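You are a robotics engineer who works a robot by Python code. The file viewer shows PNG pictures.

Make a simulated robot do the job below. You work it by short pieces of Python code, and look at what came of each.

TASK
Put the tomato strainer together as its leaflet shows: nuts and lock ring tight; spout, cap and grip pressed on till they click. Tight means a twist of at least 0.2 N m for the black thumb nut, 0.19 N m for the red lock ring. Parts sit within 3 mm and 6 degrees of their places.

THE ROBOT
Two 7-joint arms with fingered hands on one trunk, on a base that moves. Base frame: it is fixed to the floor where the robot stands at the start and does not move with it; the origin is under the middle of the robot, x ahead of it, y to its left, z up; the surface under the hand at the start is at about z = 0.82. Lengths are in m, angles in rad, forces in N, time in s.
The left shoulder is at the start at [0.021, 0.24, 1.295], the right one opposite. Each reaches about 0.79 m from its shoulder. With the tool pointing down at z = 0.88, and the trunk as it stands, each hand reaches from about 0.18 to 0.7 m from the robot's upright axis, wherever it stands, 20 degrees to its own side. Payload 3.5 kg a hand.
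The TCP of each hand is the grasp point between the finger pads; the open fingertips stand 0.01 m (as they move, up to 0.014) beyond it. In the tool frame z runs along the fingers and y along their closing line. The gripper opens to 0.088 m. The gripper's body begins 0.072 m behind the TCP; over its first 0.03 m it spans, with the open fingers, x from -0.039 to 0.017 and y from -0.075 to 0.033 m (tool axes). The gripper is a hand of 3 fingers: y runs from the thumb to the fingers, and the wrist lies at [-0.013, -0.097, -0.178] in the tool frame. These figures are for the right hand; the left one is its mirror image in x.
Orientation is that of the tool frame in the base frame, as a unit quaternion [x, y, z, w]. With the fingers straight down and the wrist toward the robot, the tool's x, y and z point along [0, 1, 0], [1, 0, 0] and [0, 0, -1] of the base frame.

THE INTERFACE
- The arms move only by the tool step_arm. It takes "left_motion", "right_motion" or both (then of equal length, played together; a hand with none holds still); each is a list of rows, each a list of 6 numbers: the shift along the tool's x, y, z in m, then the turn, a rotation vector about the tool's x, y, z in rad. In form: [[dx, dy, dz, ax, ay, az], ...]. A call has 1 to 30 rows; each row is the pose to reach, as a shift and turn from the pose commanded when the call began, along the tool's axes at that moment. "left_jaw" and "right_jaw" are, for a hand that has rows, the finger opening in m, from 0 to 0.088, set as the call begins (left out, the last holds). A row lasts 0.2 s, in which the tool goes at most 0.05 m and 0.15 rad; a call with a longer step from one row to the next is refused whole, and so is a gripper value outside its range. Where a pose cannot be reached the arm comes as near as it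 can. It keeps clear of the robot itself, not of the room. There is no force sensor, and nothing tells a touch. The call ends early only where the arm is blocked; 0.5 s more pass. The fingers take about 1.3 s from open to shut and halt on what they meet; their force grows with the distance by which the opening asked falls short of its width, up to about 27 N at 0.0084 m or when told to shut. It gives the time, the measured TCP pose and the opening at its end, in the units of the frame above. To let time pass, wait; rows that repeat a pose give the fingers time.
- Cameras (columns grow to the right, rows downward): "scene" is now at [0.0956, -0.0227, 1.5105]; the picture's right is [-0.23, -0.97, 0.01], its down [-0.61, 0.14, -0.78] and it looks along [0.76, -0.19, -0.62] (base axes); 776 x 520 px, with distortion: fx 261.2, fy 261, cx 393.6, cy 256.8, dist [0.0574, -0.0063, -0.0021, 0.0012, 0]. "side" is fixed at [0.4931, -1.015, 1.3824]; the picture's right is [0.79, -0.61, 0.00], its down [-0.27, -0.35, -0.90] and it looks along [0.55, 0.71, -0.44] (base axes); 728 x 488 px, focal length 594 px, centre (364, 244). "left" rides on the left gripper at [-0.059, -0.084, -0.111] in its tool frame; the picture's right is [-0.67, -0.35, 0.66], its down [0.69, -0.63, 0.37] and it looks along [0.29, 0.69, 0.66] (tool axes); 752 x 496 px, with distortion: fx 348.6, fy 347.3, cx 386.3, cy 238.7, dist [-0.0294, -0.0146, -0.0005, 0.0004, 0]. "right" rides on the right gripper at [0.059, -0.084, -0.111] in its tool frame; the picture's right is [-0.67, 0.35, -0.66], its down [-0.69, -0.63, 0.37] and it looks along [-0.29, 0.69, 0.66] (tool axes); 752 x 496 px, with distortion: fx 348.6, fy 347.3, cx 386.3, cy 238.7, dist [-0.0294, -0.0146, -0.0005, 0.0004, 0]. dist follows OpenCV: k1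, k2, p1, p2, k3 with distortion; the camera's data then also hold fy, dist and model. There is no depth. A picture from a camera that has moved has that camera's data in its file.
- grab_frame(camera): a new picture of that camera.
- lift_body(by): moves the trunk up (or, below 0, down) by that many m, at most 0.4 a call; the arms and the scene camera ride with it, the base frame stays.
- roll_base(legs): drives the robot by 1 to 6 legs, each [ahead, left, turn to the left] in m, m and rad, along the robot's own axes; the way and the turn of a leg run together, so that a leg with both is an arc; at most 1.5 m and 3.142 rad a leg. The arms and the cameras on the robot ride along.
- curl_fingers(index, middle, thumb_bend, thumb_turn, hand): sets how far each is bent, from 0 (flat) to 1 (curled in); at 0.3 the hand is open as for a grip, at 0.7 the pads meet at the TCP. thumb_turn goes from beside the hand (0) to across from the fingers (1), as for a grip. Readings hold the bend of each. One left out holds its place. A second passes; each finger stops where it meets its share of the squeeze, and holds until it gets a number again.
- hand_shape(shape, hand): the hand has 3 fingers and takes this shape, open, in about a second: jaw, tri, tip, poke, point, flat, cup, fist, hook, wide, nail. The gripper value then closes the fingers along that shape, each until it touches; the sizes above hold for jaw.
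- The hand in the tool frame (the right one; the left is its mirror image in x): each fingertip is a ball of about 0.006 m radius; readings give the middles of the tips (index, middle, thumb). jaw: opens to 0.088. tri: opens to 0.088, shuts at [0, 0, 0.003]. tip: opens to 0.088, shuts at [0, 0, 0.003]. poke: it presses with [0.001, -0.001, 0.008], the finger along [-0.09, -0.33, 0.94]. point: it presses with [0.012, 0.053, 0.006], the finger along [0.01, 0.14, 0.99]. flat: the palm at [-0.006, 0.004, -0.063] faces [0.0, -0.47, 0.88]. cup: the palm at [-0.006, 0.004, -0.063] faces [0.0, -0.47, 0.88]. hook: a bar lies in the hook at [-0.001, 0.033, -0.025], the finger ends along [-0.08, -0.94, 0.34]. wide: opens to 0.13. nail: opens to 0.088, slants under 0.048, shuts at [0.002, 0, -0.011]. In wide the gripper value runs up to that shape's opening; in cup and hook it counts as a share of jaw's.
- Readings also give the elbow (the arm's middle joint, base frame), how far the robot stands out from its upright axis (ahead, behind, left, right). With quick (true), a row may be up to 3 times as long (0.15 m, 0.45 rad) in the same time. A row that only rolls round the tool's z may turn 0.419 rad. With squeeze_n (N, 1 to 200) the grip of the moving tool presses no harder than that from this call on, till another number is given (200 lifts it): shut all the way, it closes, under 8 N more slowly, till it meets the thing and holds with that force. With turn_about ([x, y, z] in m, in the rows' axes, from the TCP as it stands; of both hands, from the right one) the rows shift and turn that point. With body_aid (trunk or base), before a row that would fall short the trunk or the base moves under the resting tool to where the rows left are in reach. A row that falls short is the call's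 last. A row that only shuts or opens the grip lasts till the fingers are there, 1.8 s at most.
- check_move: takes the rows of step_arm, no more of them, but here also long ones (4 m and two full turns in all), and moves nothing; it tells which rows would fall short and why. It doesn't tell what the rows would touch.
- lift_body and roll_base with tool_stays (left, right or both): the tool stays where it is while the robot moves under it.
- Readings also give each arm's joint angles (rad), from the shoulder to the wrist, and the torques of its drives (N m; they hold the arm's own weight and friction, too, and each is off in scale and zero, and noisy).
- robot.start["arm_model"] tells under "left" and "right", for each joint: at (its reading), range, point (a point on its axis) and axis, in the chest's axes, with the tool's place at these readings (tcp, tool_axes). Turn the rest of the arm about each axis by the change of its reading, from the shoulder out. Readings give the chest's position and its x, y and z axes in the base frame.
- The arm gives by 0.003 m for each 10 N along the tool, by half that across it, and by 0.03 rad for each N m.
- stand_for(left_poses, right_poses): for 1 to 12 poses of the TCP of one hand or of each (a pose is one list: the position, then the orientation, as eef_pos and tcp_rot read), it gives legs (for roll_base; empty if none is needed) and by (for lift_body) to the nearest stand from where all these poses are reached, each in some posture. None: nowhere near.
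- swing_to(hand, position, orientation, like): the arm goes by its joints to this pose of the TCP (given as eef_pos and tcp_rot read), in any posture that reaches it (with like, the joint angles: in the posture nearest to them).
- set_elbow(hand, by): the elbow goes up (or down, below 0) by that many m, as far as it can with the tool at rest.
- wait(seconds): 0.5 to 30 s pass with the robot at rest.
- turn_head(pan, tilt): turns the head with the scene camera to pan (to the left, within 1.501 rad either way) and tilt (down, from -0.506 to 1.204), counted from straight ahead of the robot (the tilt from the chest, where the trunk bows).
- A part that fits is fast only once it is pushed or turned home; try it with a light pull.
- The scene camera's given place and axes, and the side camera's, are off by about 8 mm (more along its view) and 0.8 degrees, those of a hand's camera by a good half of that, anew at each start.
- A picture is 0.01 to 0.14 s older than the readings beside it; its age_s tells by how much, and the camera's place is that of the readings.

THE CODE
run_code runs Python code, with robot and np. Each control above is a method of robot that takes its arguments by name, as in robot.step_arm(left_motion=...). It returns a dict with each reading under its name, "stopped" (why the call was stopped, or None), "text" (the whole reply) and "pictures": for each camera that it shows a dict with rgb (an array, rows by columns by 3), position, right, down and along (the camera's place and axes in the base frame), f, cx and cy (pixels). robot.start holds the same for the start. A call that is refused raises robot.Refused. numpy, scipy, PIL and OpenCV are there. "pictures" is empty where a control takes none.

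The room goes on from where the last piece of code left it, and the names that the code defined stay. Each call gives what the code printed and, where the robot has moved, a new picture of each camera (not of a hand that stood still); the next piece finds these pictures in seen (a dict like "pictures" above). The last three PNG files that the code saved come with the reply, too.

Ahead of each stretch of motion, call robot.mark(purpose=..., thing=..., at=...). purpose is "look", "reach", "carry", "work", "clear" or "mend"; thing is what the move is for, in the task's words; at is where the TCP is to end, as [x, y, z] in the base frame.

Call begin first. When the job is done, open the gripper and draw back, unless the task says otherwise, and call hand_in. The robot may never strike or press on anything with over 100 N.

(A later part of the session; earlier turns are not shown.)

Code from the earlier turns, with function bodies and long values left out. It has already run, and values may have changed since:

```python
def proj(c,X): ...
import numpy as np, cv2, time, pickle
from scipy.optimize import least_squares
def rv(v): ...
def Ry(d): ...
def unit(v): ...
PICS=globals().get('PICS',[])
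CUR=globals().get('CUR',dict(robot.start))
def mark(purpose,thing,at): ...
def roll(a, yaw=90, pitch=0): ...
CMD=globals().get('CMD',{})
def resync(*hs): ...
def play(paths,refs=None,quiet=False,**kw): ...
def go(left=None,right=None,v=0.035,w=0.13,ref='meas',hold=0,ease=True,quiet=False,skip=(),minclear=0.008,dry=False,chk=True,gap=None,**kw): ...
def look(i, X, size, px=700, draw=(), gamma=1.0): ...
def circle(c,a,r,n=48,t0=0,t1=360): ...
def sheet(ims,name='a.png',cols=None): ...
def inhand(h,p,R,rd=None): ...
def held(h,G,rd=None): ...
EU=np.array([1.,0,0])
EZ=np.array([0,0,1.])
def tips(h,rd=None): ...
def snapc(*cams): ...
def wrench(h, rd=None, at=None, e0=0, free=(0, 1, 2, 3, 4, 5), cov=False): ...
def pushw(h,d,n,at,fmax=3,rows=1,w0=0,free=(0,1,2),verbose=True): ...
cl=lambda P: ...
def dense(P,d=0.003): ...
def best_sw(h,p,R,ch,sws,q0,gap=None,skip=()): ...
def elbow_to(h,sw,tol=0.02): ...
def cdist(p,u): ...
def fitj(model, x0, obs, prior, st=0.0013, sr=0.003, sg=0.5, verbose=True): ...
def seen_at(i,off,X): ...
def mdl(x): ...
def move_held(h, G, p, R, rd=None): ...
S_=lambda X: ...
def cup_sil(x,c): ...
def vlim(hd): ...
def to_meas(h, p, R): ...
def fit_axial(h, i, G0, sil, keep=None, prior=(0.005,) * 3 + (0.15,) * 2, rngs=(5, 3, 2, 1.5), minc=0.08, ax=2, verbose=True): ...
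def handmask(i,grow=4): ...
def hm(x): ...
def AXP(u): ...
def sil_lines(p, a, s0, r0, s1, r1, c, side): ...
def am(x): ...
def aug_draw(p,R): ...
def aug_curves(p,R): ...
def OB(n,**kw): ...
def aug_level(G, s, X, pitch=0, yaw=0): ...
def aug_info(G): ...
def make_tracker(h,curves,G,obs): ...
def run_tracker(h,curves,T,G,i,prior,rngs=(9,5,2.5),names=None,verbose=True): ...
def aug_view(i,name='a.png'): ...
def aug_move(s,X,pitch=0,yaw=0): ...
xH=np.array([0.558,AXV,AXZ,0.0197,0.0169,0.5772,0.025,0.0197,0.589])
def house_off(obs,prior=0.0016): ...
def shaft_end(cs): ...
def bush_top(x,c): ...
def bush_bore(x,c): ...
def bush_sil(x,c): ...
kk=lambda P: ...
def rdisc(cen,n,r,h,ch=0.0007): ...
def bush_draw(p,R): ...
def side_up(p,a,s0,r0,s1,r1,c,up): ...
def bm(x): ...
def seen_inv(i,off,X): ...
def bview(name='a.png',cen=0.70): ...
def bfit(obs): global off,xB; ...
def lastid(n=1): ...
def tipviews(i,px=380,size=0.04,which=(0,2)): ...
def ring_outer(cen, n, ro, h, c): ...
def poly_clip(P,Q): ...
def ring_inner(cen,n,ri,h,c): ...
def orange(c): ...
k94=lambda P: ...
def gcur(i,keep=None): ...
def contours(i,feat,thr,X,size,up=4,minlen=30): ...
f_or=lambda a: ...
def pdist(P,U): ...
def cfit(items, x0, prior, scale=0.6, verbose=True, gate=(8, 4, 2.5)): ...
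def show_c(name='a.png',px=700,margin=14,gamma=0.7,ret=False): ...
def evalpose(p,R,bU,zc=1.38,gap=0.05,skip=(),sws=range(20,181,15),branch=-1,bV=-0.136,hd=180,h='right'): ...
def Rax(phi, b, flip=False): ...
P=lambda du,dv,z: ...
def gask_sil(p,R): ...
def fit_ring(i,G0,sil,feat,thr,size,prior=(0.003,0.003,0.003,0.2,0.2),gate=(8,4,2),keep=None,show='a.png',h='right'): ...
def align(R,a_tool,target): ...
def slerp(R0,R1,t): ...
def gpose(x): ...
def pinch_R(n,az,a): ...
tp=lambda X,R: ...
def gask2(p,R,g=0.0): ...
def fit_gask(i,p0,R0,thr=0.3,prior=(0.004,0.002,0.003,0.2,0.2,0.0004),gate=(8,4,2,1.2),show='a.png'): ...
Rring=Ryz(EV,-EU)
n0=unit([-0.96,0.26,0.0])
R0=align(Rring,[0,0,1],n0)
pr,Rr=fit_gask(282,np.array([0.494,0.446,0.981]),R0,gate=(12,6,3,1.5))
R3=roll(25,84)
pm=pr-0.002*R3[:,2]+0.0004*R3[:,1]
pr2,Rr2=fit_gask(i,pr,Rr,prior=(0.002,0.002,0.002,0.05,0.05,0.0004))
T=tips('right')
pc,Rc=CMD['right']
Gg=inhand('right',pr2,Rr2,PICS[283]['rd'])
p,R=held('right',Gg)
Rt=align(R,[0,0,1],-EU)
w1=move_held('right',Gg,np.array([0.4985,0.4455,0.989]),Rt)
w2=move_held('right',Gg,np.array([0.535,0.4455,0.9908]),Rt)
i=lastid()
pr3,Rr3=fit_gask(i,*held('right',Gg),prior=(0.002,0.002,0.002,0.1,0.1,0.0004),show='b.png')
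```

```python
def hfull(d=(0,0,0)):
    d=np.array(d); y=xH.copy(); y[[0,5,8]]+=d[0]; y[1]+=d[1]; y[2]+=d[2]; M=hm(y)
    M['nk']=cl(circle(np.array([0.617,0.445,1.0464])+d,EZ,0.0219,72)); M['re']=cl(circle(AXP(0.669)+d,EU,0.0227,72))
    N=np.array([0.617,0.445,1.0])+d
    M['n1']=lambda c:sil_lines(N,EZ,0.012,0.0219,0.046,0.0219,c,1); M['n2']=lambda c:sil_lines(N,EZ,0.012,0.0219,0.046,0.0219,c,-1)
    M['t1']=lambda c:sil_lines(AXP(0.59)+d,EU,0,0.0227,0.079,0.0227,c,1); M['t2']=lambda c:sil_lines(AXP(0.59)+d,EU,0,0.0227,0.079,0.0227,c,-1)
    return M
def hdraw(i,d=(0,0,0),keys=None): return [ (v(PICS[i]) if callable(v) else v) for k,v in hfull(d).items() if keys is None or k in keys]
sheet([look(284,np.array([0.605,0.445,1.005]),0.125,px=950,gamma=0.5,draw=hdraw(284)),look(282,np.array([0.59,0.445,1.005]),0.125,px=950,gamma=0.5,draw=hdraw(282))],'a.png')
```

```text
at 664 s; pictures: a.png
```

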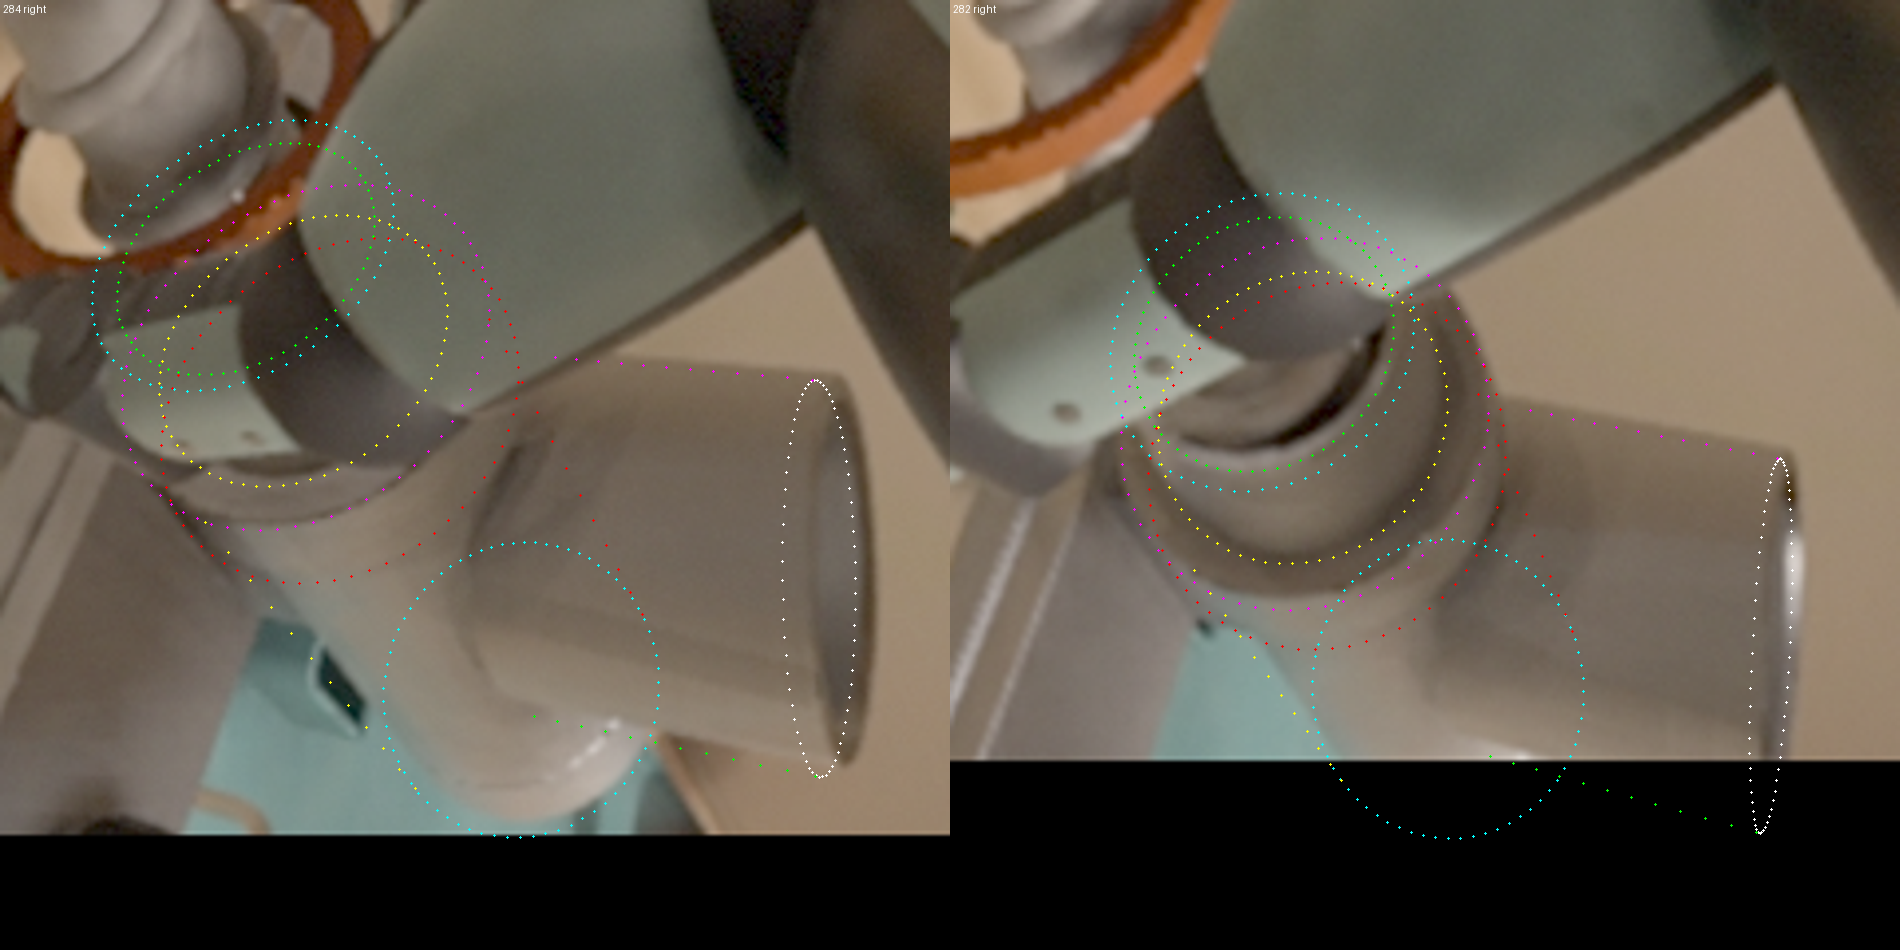

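```python
o284=OB('a',nk=[(875,560),(868,460),(866,700)],n2=[(620,354),(720,364),(830,376)],n1=[(660,733),(750,750),(830,764)],t1=[(260,550),(330,650),(400,755)],co=[(200,510),(270,524),(340,508),(400,478)],re=[(480,815),(540,820),(600,795),(640,750)])
o282=OB('a',co=[(1125,470),(1180,560),(1290,595),(1400,560),(1470,480),(1490,400),(1460,305)],mi=[(1180,435),(1250,450),(1330,420),(1385,335)],nk=[(1805,560),(1797,470),(1800,700)],n2=[(1520,398),(1650,422),(1780,447)],t1=[(1270,660),(1325,745)])
def hfit(obs,prior=(0.002,0.002,0.002)):
    c=PICS[obs[0][1][0]]
    def res(d):
        M=hfull(d); r=[]
        for nm,(i,u) in obs:
            X=M[nm](c) if callable(M[nm]) else M[nm]; r.append(cdist(proj(c,X),u))
        res.r=np.array(r); return np.r_[res.r/0.6,d/np.array(prior)]
    s=least_squares(res,np.zeros(3),x_scale=1e-3); res(s.x); print('off',(s.x*1e3).round(1),'sd',(np.sqrt(np.diag(np.linalg.inv(s.jac.T@s.jac)))*1e3).round(1),'res',res.r.round(1)); return s.x
d284=hfit(o284); d282=hfit(o282)
sheet([look(284,np.array([0.59,0.445,1.005]),0.125,px=950,gamma=0.5,draw=hdraw(284,d284)),look(282,np.array([0.59,0.445,1.005]),0.125,px=950,gamma=0.5,draw=hdraw(282,d282))],'b.png')
print(pr3)
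```

```text
off [0.7 1.9 1.5] sd [0.5 0.2 0.2] res [ 1.5  1.7  0.9 -0.   0.4  1.5  1.   0.6  0.  -1.8 -0.5  1.8 -2.1 -1.1  0.3  0.6  0.8  1.9  2.6  2.9]
off [-4.7  0.   1.1] sd [0.6 0.3 0.2] res [ 0.6  0.   0.1 -0.4 -0.4 -0.   1.7  0.2  0.9  1.1  1.3  1.6  0.6  1.9  2.8  0.8  1.  -1.3 -0.5]
[0.5362 0.4462 0.9907]
at 664 s; pictures: b.png
```

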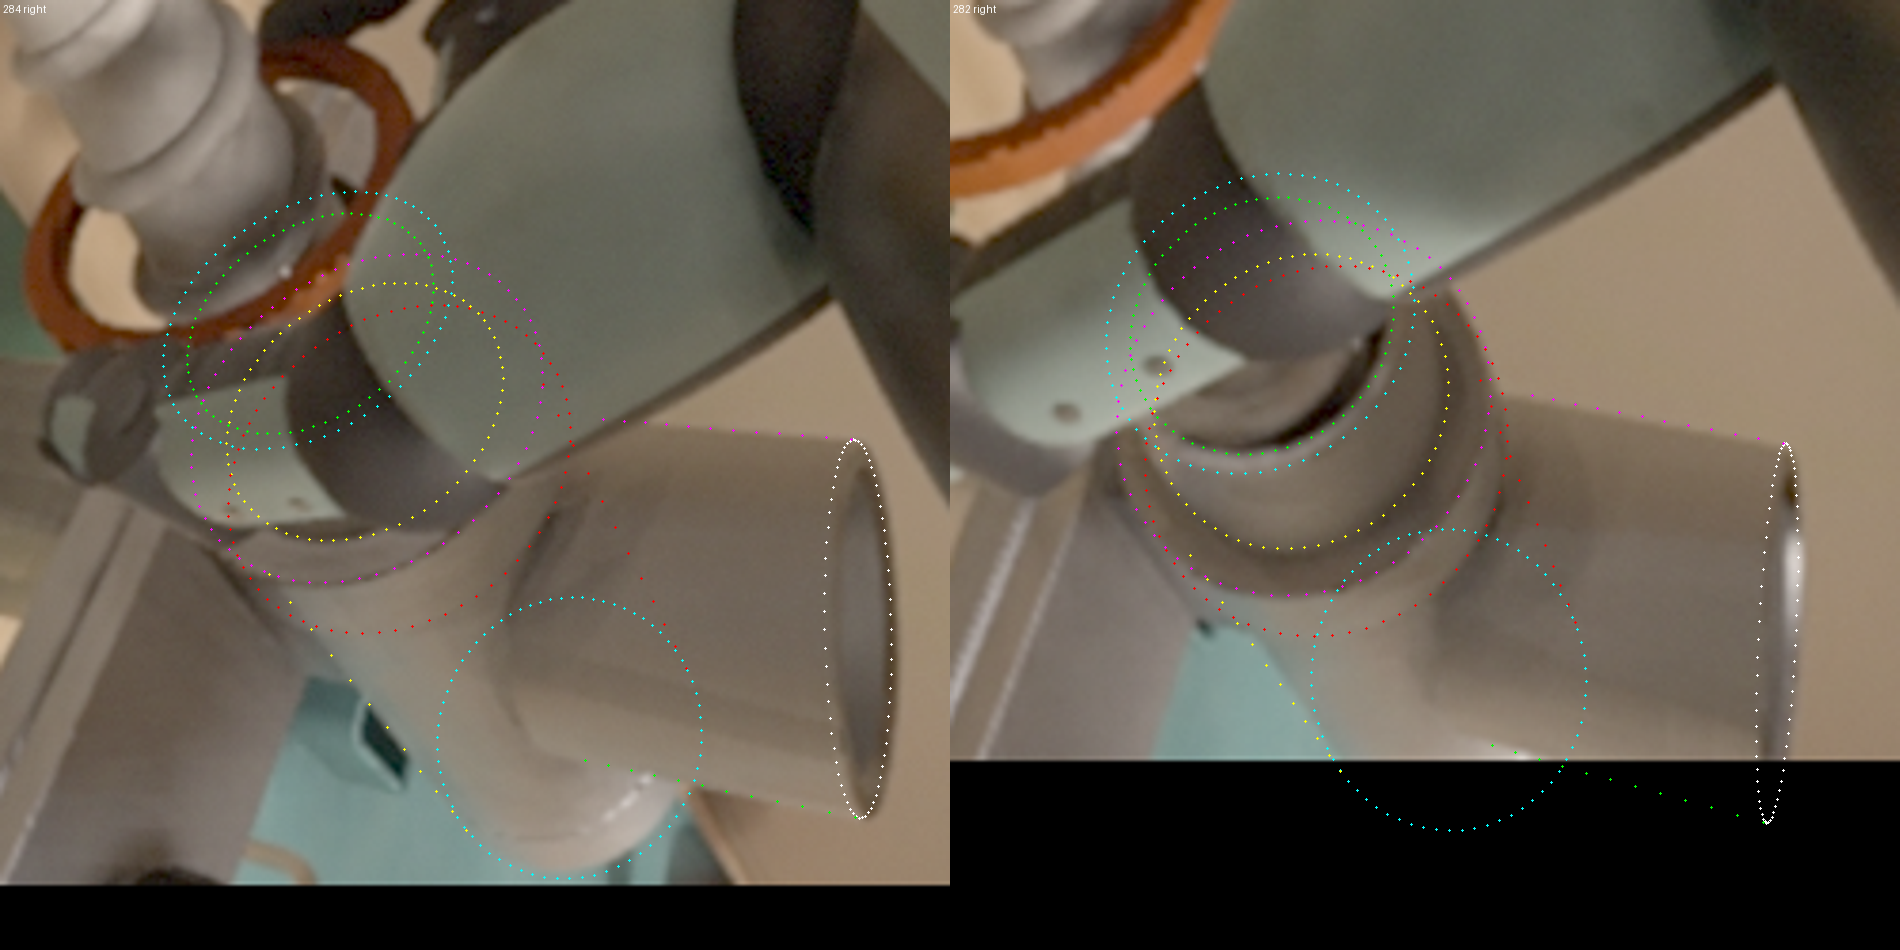

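```python
dd=np.array([-0.0028,0.0005,0.002])
sheet([look(284,np.array([0.548,0.45,0.992]),0.06,px=950,gamma=0.45),look(284,np.array([0.548,0.45,0.992]),0.06,px=950,gamma=0.45,draw=hdraw(284,dd,('mo','mi','co','sb')))],'a.png')
```

```text
at 664 s; pictures: a.png
```

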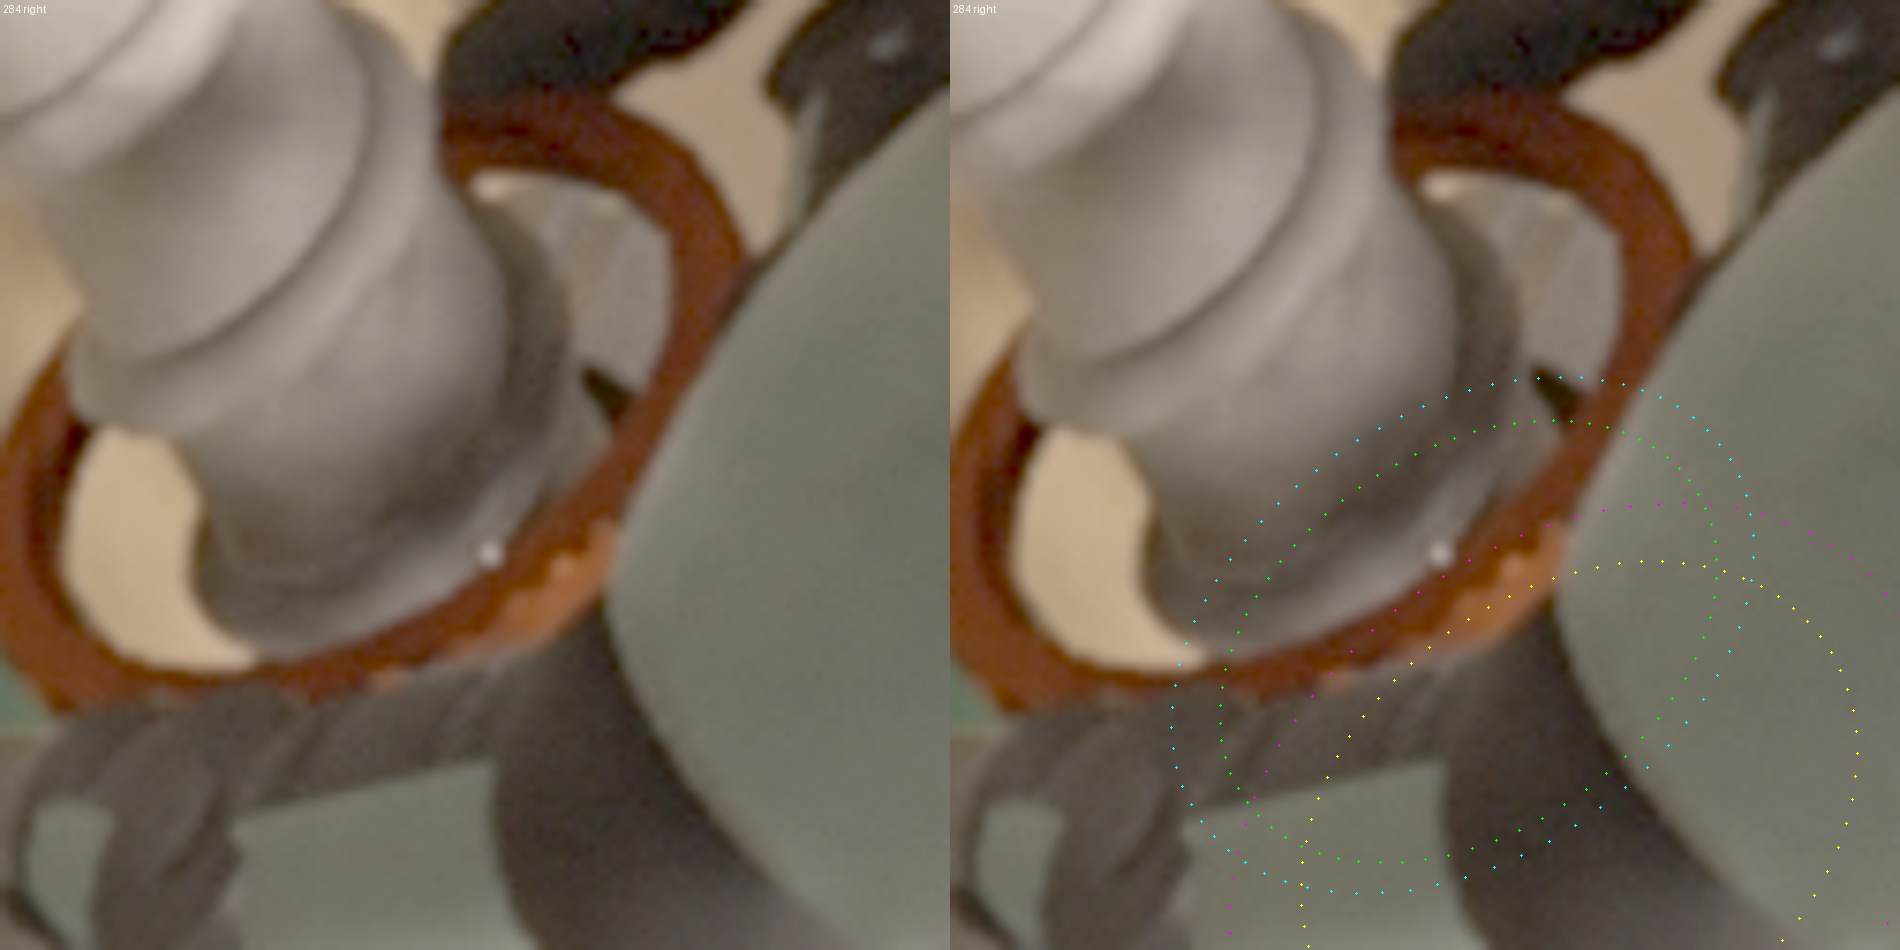

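```python
d1=hfit([o for o in o284 if o[0]!='nk'],prior=(0.0012,0.002,0.002)); d2=hfit([o for o in o282 if o[0]!='nk'],prior=(0.0012,0.002,0.002))
Gg=inhand('right',pr3,Rr3,PICS[284]['rd'])
w0=wrench('right',free=(0,1,2))[:3]
pc,Rc=CMD['right']
play({'right':[(pc+[0.005,0.0003,0.0006],Rc),(pc+[0.011,0.0003,0.001],Rc),(pc+[0.015,0.0003,0.001],Rc)]},quiet=True)
w0=(w0+wrench('right',free=(0,1,2))[:3])/2
ok=pushw('right',[0.012,0,0],4,None,fmax=1.8,rows=1,w0=w0)
snapc('right'); i=lastid()
pr4,Rr4=fit_gask(i,*held('right',Gg),prior=(0.002,0.002,0.002,0.15,0.15,0.0004),show='b.png')
print(held('right',Gg)[0])
sheet([look(i,AXP(0.575),0.1,px=1000,gamma=0.5)],'a.png')
```

```text
off [1.6 2.2 0.7] sd [0.5 0.2 0.2] res [-0.4  0.   2.2  1.   0.6  0.9 -2.1 -0.7  1.6 -1.9 -1.   0.2  0.3  0.7  1.5  1.9  2.1]
off [-1.3  1.3 -0.3] sd [0.8 0.3 0.3] res [ 0.1 -0.4 -0.3 -0.8 -1.  -0.8  0.7  0.2  1.2  1.2  1.   1.9  0.3  1.3 -1.  -0.2]
0 moved [ 1.3 -0.3  0.9] F [ 0.3 -0.   0.4] gap 0.0439
1 moved [4.6 0.9 2.2] F [ 0.2 -0.1  0.3] gap 0.0439
2 moved [ 6.2 -0.2  0.2] F [ 1.5 -1.2 -0.1] gap 0.0439
3 moved [10.3 -1.3  0.3] F [ 1.9 -0.8  0.2] gap 0.0441
pics [('right', 285)]
cfit [-0.0007  0.0003 -0.0012 -0.0066  0.0281 -0.001 ] sd [0.44 0.39 0.41 7.5  7.13 0.07] n 159 med 0.51
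gasket [0.5594 0.4457 0.9913] axis [-1.     0.011  0.014]
[0.5601 0.4454 0.9925]
at 668 s; pictures: scene, right, side, b.png, a.png
```

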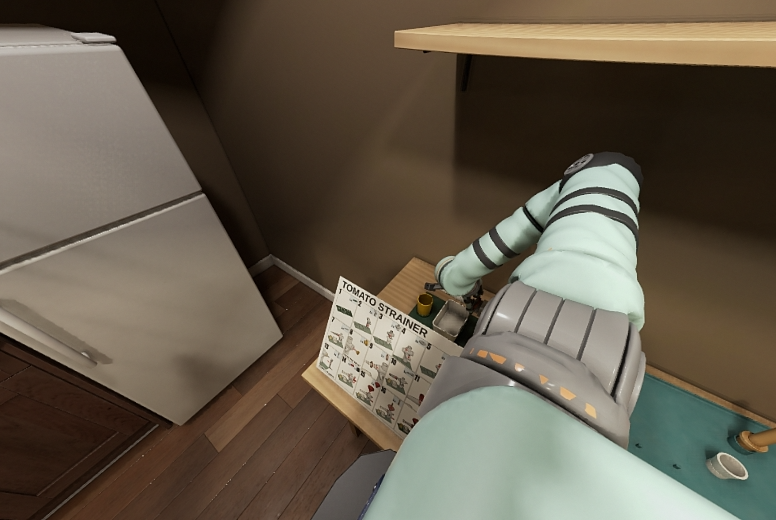

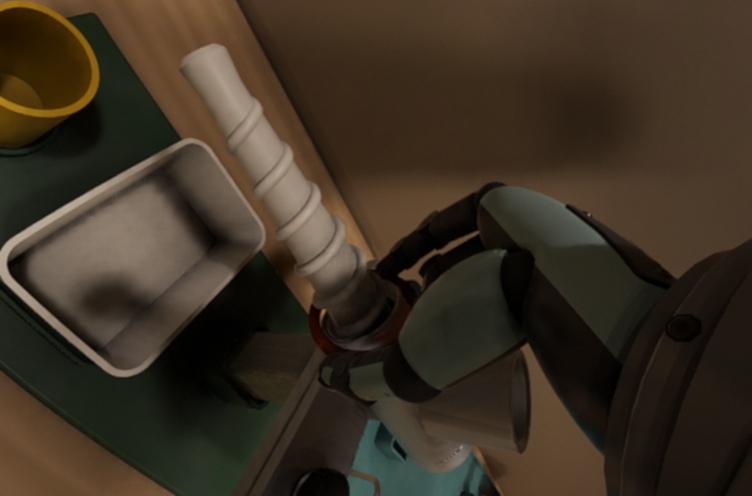

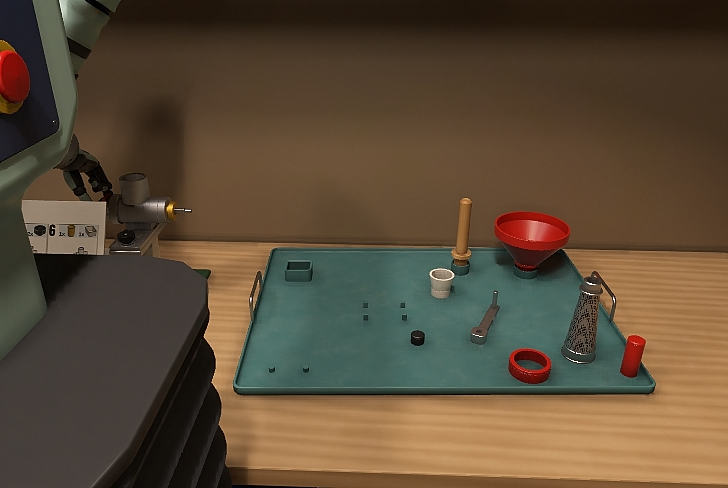

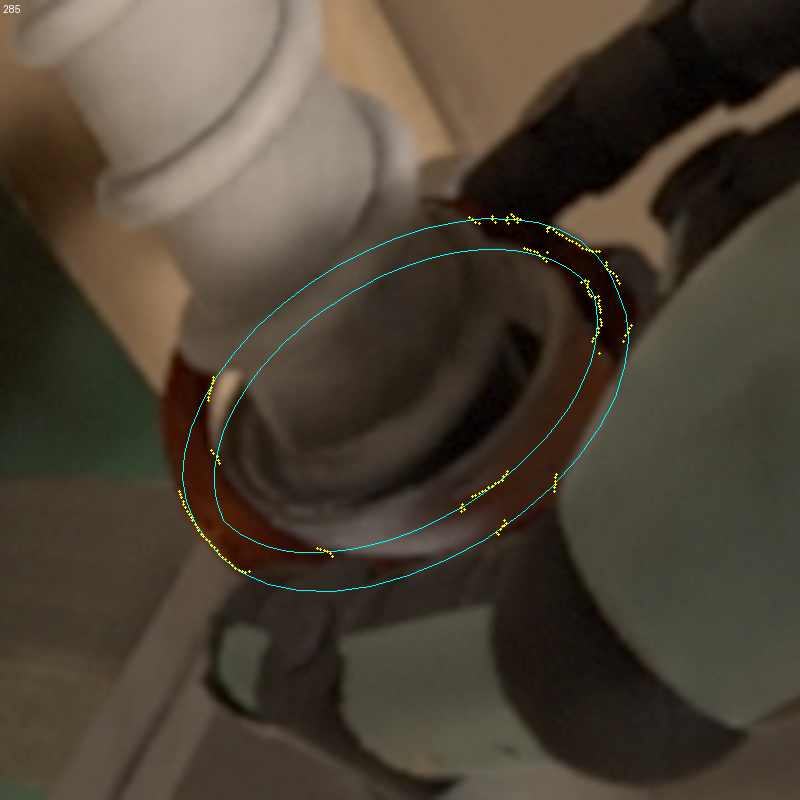

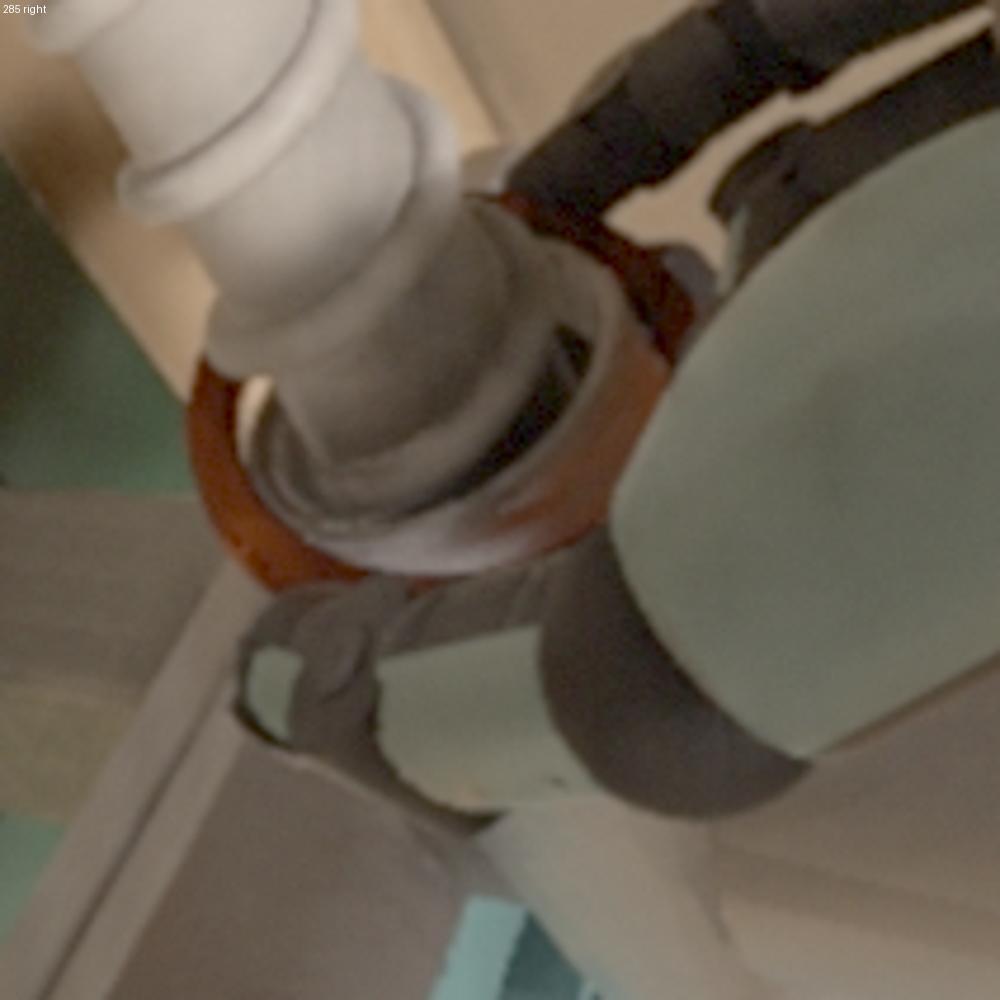

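```python
og=OB('a',out=[(205,355),(187,430),(205,510),(235,552),(270,590),(600,222),(660,262),(698,315)],inn=[(245,385),(235,430),(250,480)])
p0,R0=held('right',Gg)
def gm(x):
    p=p0+x[:3]; R=rv([0,x[3],x[4]])@R0; return p,R
def gres(x,obs,c):
    p,R=gm(x); S_=gask2(p,R,0.0); r=[pdist(S_[0 if nm=='out' else 1](c),np.array([u]))[0] for nm,(i,u) in obs]; gres.r=np.array(r)
    return np.r_[np.array(r)/0.6,x/np.array([0.0008,0.0008,0.001,0.5,0.04])]
s=least_squares(gres,np.array([0,0,0,0.3,0]),args=(og,PICS[285]),x_scale=1e-3); gres(s.x,og,PICS[285]); pr4,Rr4=gm(s.x); print(s.x.round(4),gres.r.round(1),pr4,Rr4[:,2])
oh=OB('a',mo=[(249,460),(270,508),(340,542),(430,530),(520,478),(590,385),(608,320),(597,275)],mi=[(520,450),(560,408),(588,350)])
d285=hfit(oh)
def ringdraw(p,R): n=R[:,2]; return [circle(p+n*s*0.002,n,r,60) for s in (1,-1) for r in (0.025,0.0208)]
sheet([look(285,AXP(0.562),0.075,px=950,gamma=0.45,draw=ringdraw(pr4,Rr4)),look(285,AXP(0.562),0.075,px=950,gamma=0.45,draw=hdraw(285,d285,('mo','mi','sb','co')))],'b.png')
```

```text
[-0.0005  0.0011 -0.0012  0.2887 -0.0439] [-0.4 -0.7 -0.1 -0.9  0.9 -0.1 -0.5  0.1  1.4  0.7 -0.7] [0.5596 0.4465 0.9913] [-0.9614  0.0478  0.271 ]
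off [ 2.7  3.7 -3.4] sd [0.7 0.5 0.6] res [ 0.5  1.2 -0.3 -1.3 -1.1  0.6  0.6 -0.1  1.3  0.8 -0.1]
at 668 s; pictures: b.png
```

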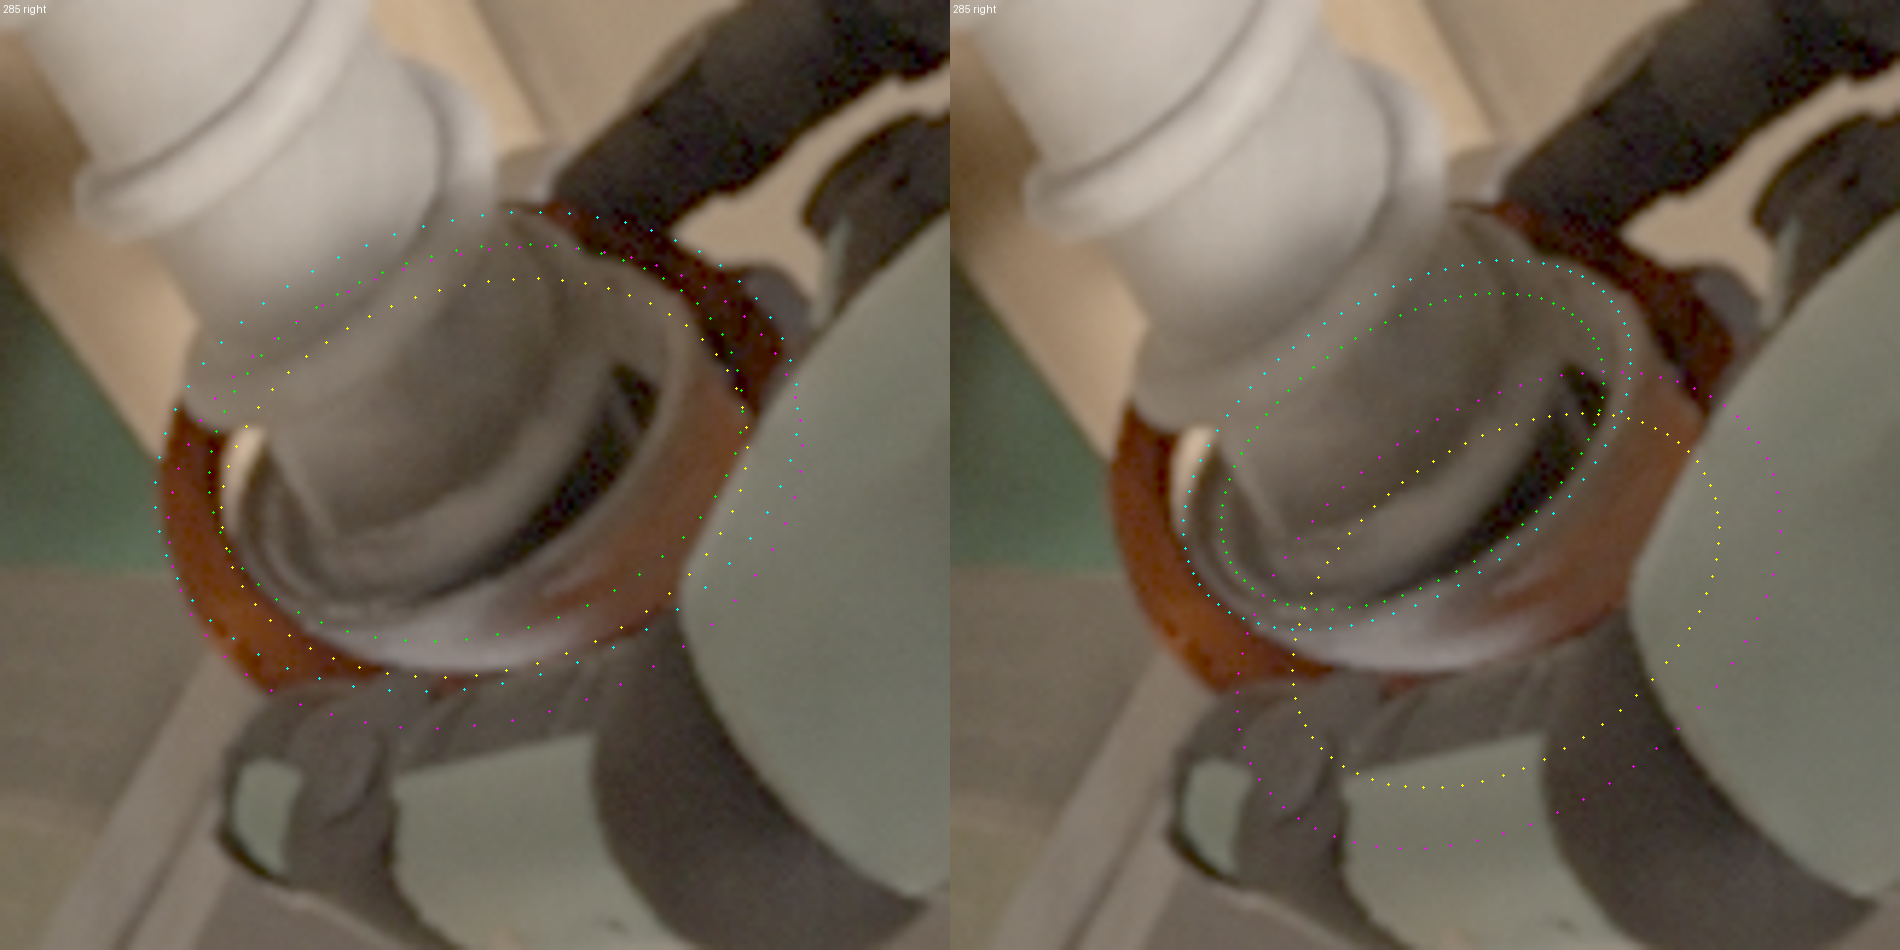

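```python
pc,Rc=CMD['right']
piv=pc+Rc@Gg[0]
def about(piv,Rd,d,pc=pc,Rc=Rc): return (piv+Rd@(pc-piv)+np.array(d),Rd@Rc)
sg=1 if (Ry(10)@Rr4[:,2])[2]<Rr4[2,2] else -1
print(sg,(Ry(sg*17)@Rr4[:,2]).round(3))
play({'right':[about(piv,Ry(sg*2),[-0.003,0,-0.0006]),about(piv,Ry(sg*7),[-0.004,0.0002,-0.0014]),about(piv,Ry(sg*12),[-0.003,0.0003,-0.0016]),about(piv,Ry(sg*17),[-0.001,0.0003,-0.0015])]})
print((wrench('right',free=(0,1,2))[:3]-w0).round(1))
ok=pushw('right',[0.005,0,0],2,None,fmax=1.8,rows=1,w0=w0)
snapc('right'); i=lastid()
sheet([look(i,AXP(0.567),0.08,px=1000,gamma=0.45)],'a.png')
```

```text
-1 [-0.999  0.048 -0.022]
right t 669.4 [0.5586 0.4464 0.9915] dp [-0.8 -1.8 -1.1] dr [ 7. -0. -1.] gap 0.0442 elb [0.651 0.407 1.356] q [-0.02  1.55 -0.83  1.88  1.5  -1.96  2.56] chz 1.380
[-0.2 -0.1  0.1]
0 moved [3.6 0.1 0.7] F [ 0.1 -1.1  1.1] gap 0.0442
1 moved [6.3 1.2 0.3] F [0.6 0.1 1.4] gap 0.0442
pics [('right', 286)]
at 671 s; pictures: scene, right, side, a.png
```

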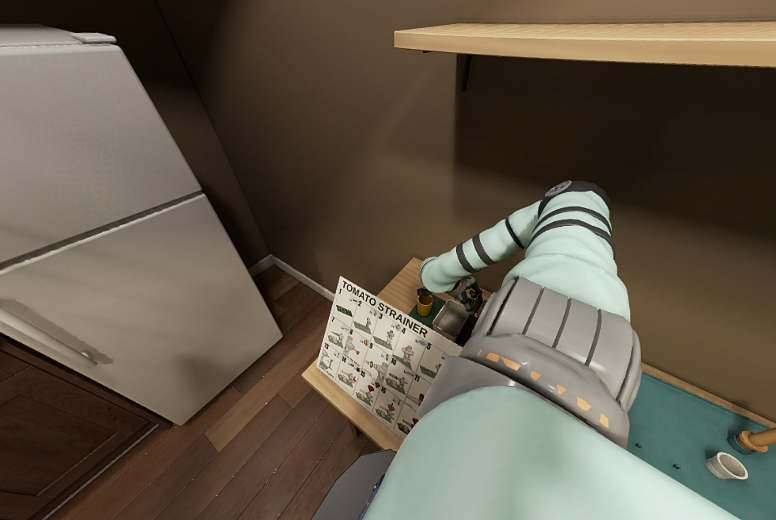

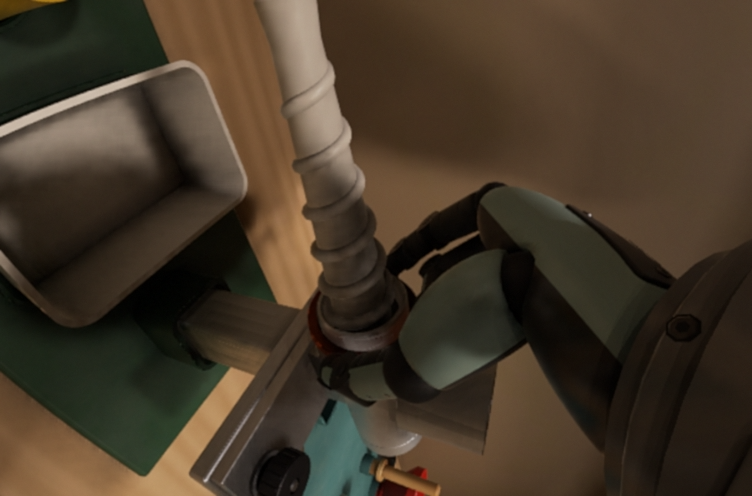

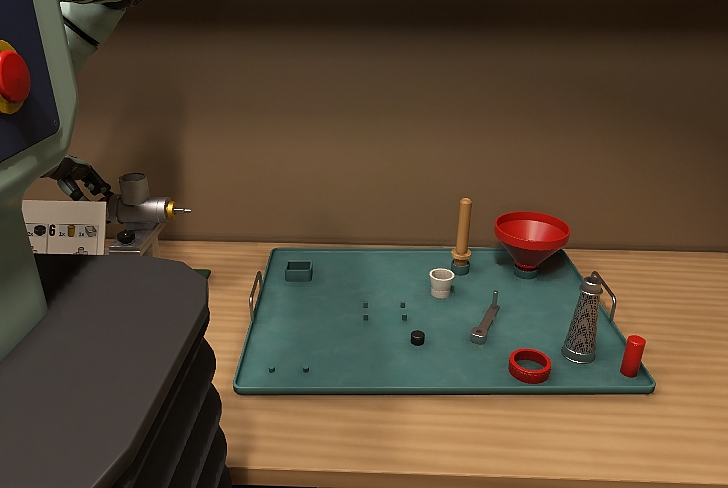

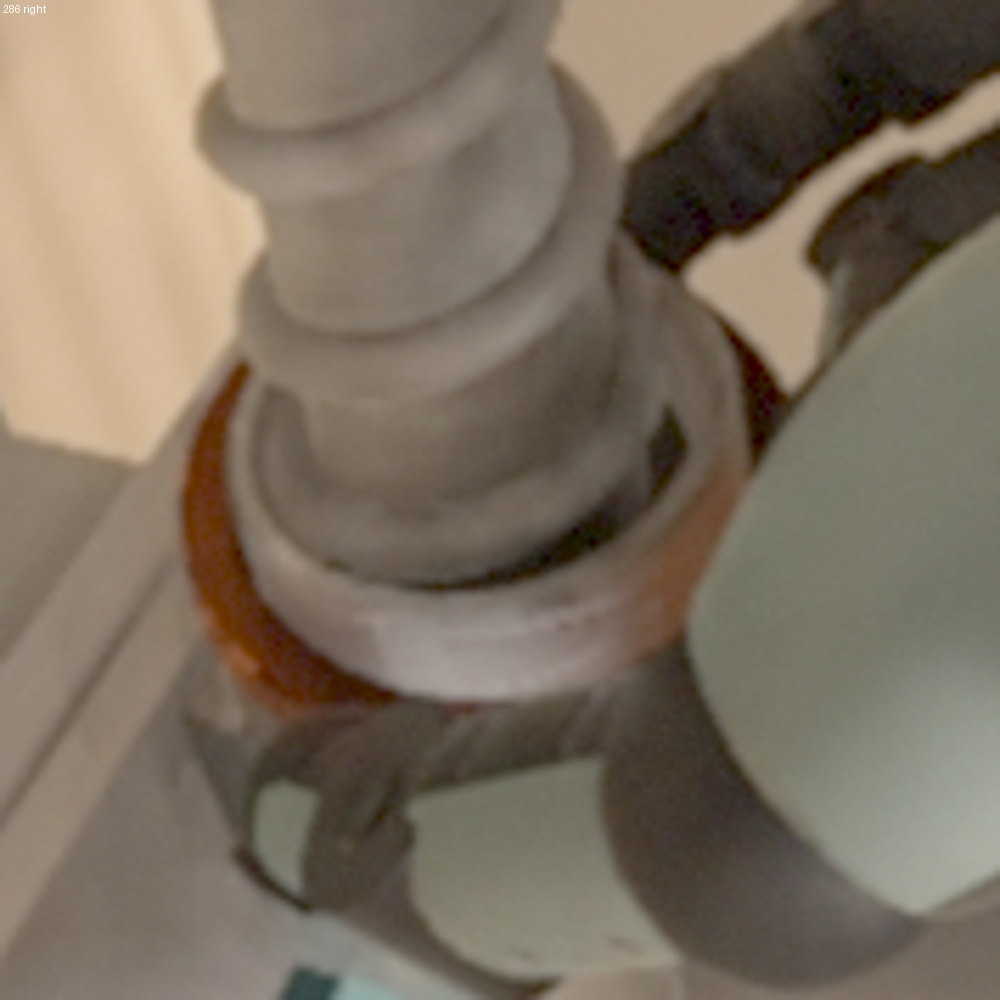

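```python
ok=pushw('right',[0.0125,0,-0.0003],5,None,fmax=2.4,rows=1,w0=w0)
print(held('right',Gg)[0])
snapc('right'); i=lastid()
sheet([look(i,AXP(0.573),0.08,px=1000,gamma=0.45)],'a.png')
```

```text
0 moved [ 2.3 -0.6  0.6] F [ 1.6 -0.1  1.1] gap 0.0442
1 moved [ 3.  -0.3  0.2] F [-0.4 -0.1  0.5] gap 0.0442
2 moved [ 6.  -0.5  0.4] F [ 0.1 -0.8  1. ] gap 0.0442
3 moved [ 6.2 -0.1  1.7] F [ 1.7 -0.4  1. ] gap 0.0439
4 moved [ 9.  -0.6  0.1] F [ 3.2 -1.4 -0.3] gap 0.0434
[0.5756 0.4454 0.9899]
pics [('right', 287)]
at 673 s; pictures: scene, right, side, a.png
```

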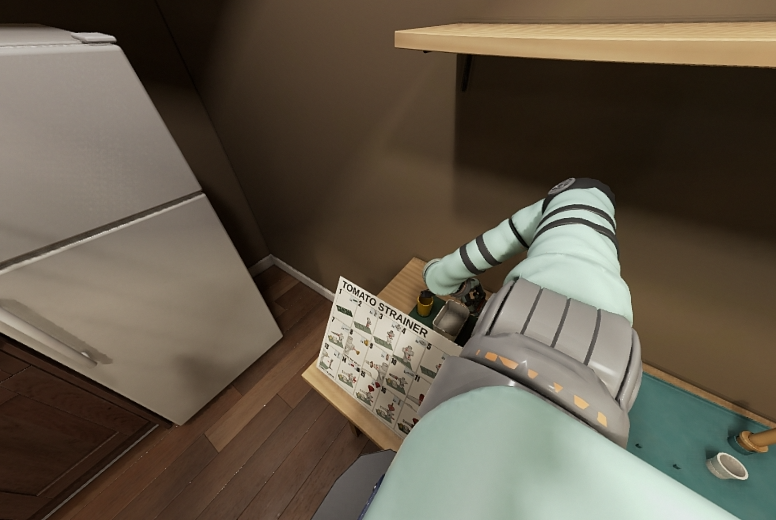

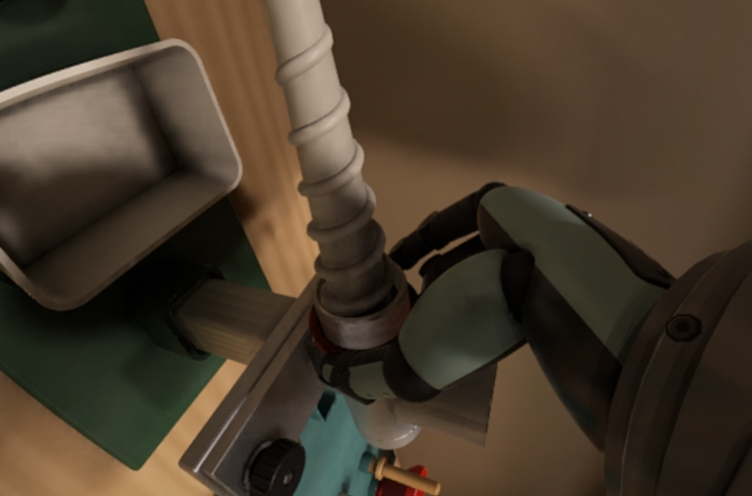

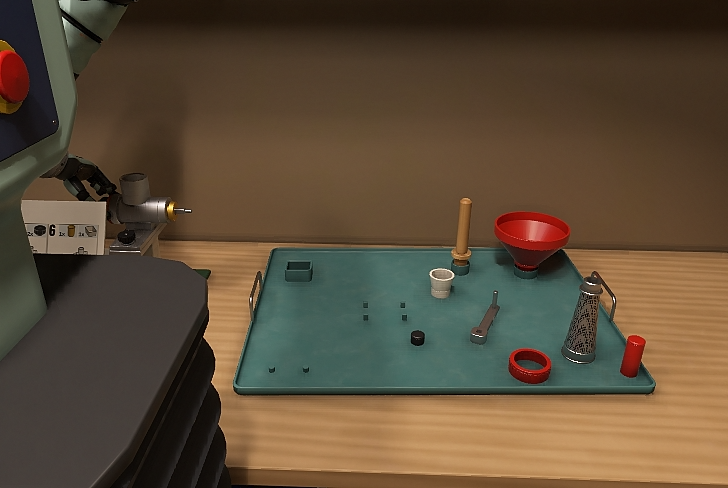

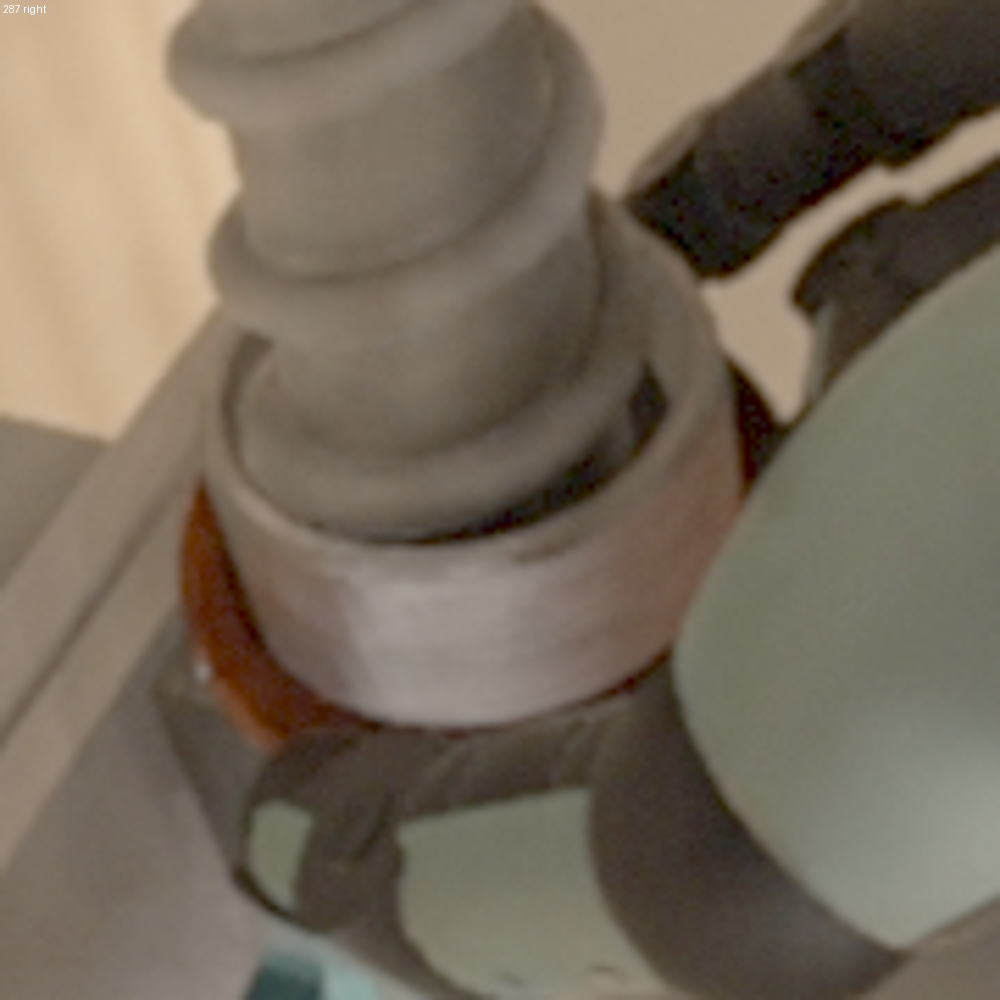

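```python
pc,Rc=CMD['right']
mark('clear','gasket',np.array([0.50,0.445,1.04]))
play({'right':[(pc,Rc),(pc,Rc)]},right_jaw=0.068,quiet=True)
resync('right'); p,R=CMD['right']
go(right=[(p+[-0.02,0,0.008],R),(np.array([0.50,0.445,1.035]),roll(25,90))],v=0.02,w=0.08,ref='cmd',gap=0.07,skip=('augerT','augerM','hTube','hCollar'))
snapc('right'); i=lastid()
sheet([look(i,AXP(0.575),0.09,px=900,gamma=0.5)],'a.png')
```

```text
right n 6 err 0.0000 margin j7 0.41 | q [ 0.03  1.65 -0.73  1.94  1.53 -1.87  2.59] elb [0.648 0.41  1.386] | hNeck/finger 29 nutF/finger 34 nutN/thumb 35 postP/finger 36
right t 676.7 [0.5    0.4464 1.0345] dp [ 0.   1.4 -0.5] dr [-2.  5.  1.] gap 0.0683 elb [0.648 0.408 1.391] q [ 0.02  1.66 -0.73  1.94  1.53 -1.85  2.59] chz 1.381
pics [('right', 288)]
at 677 s; pictures: scene, right, side, a.png
```

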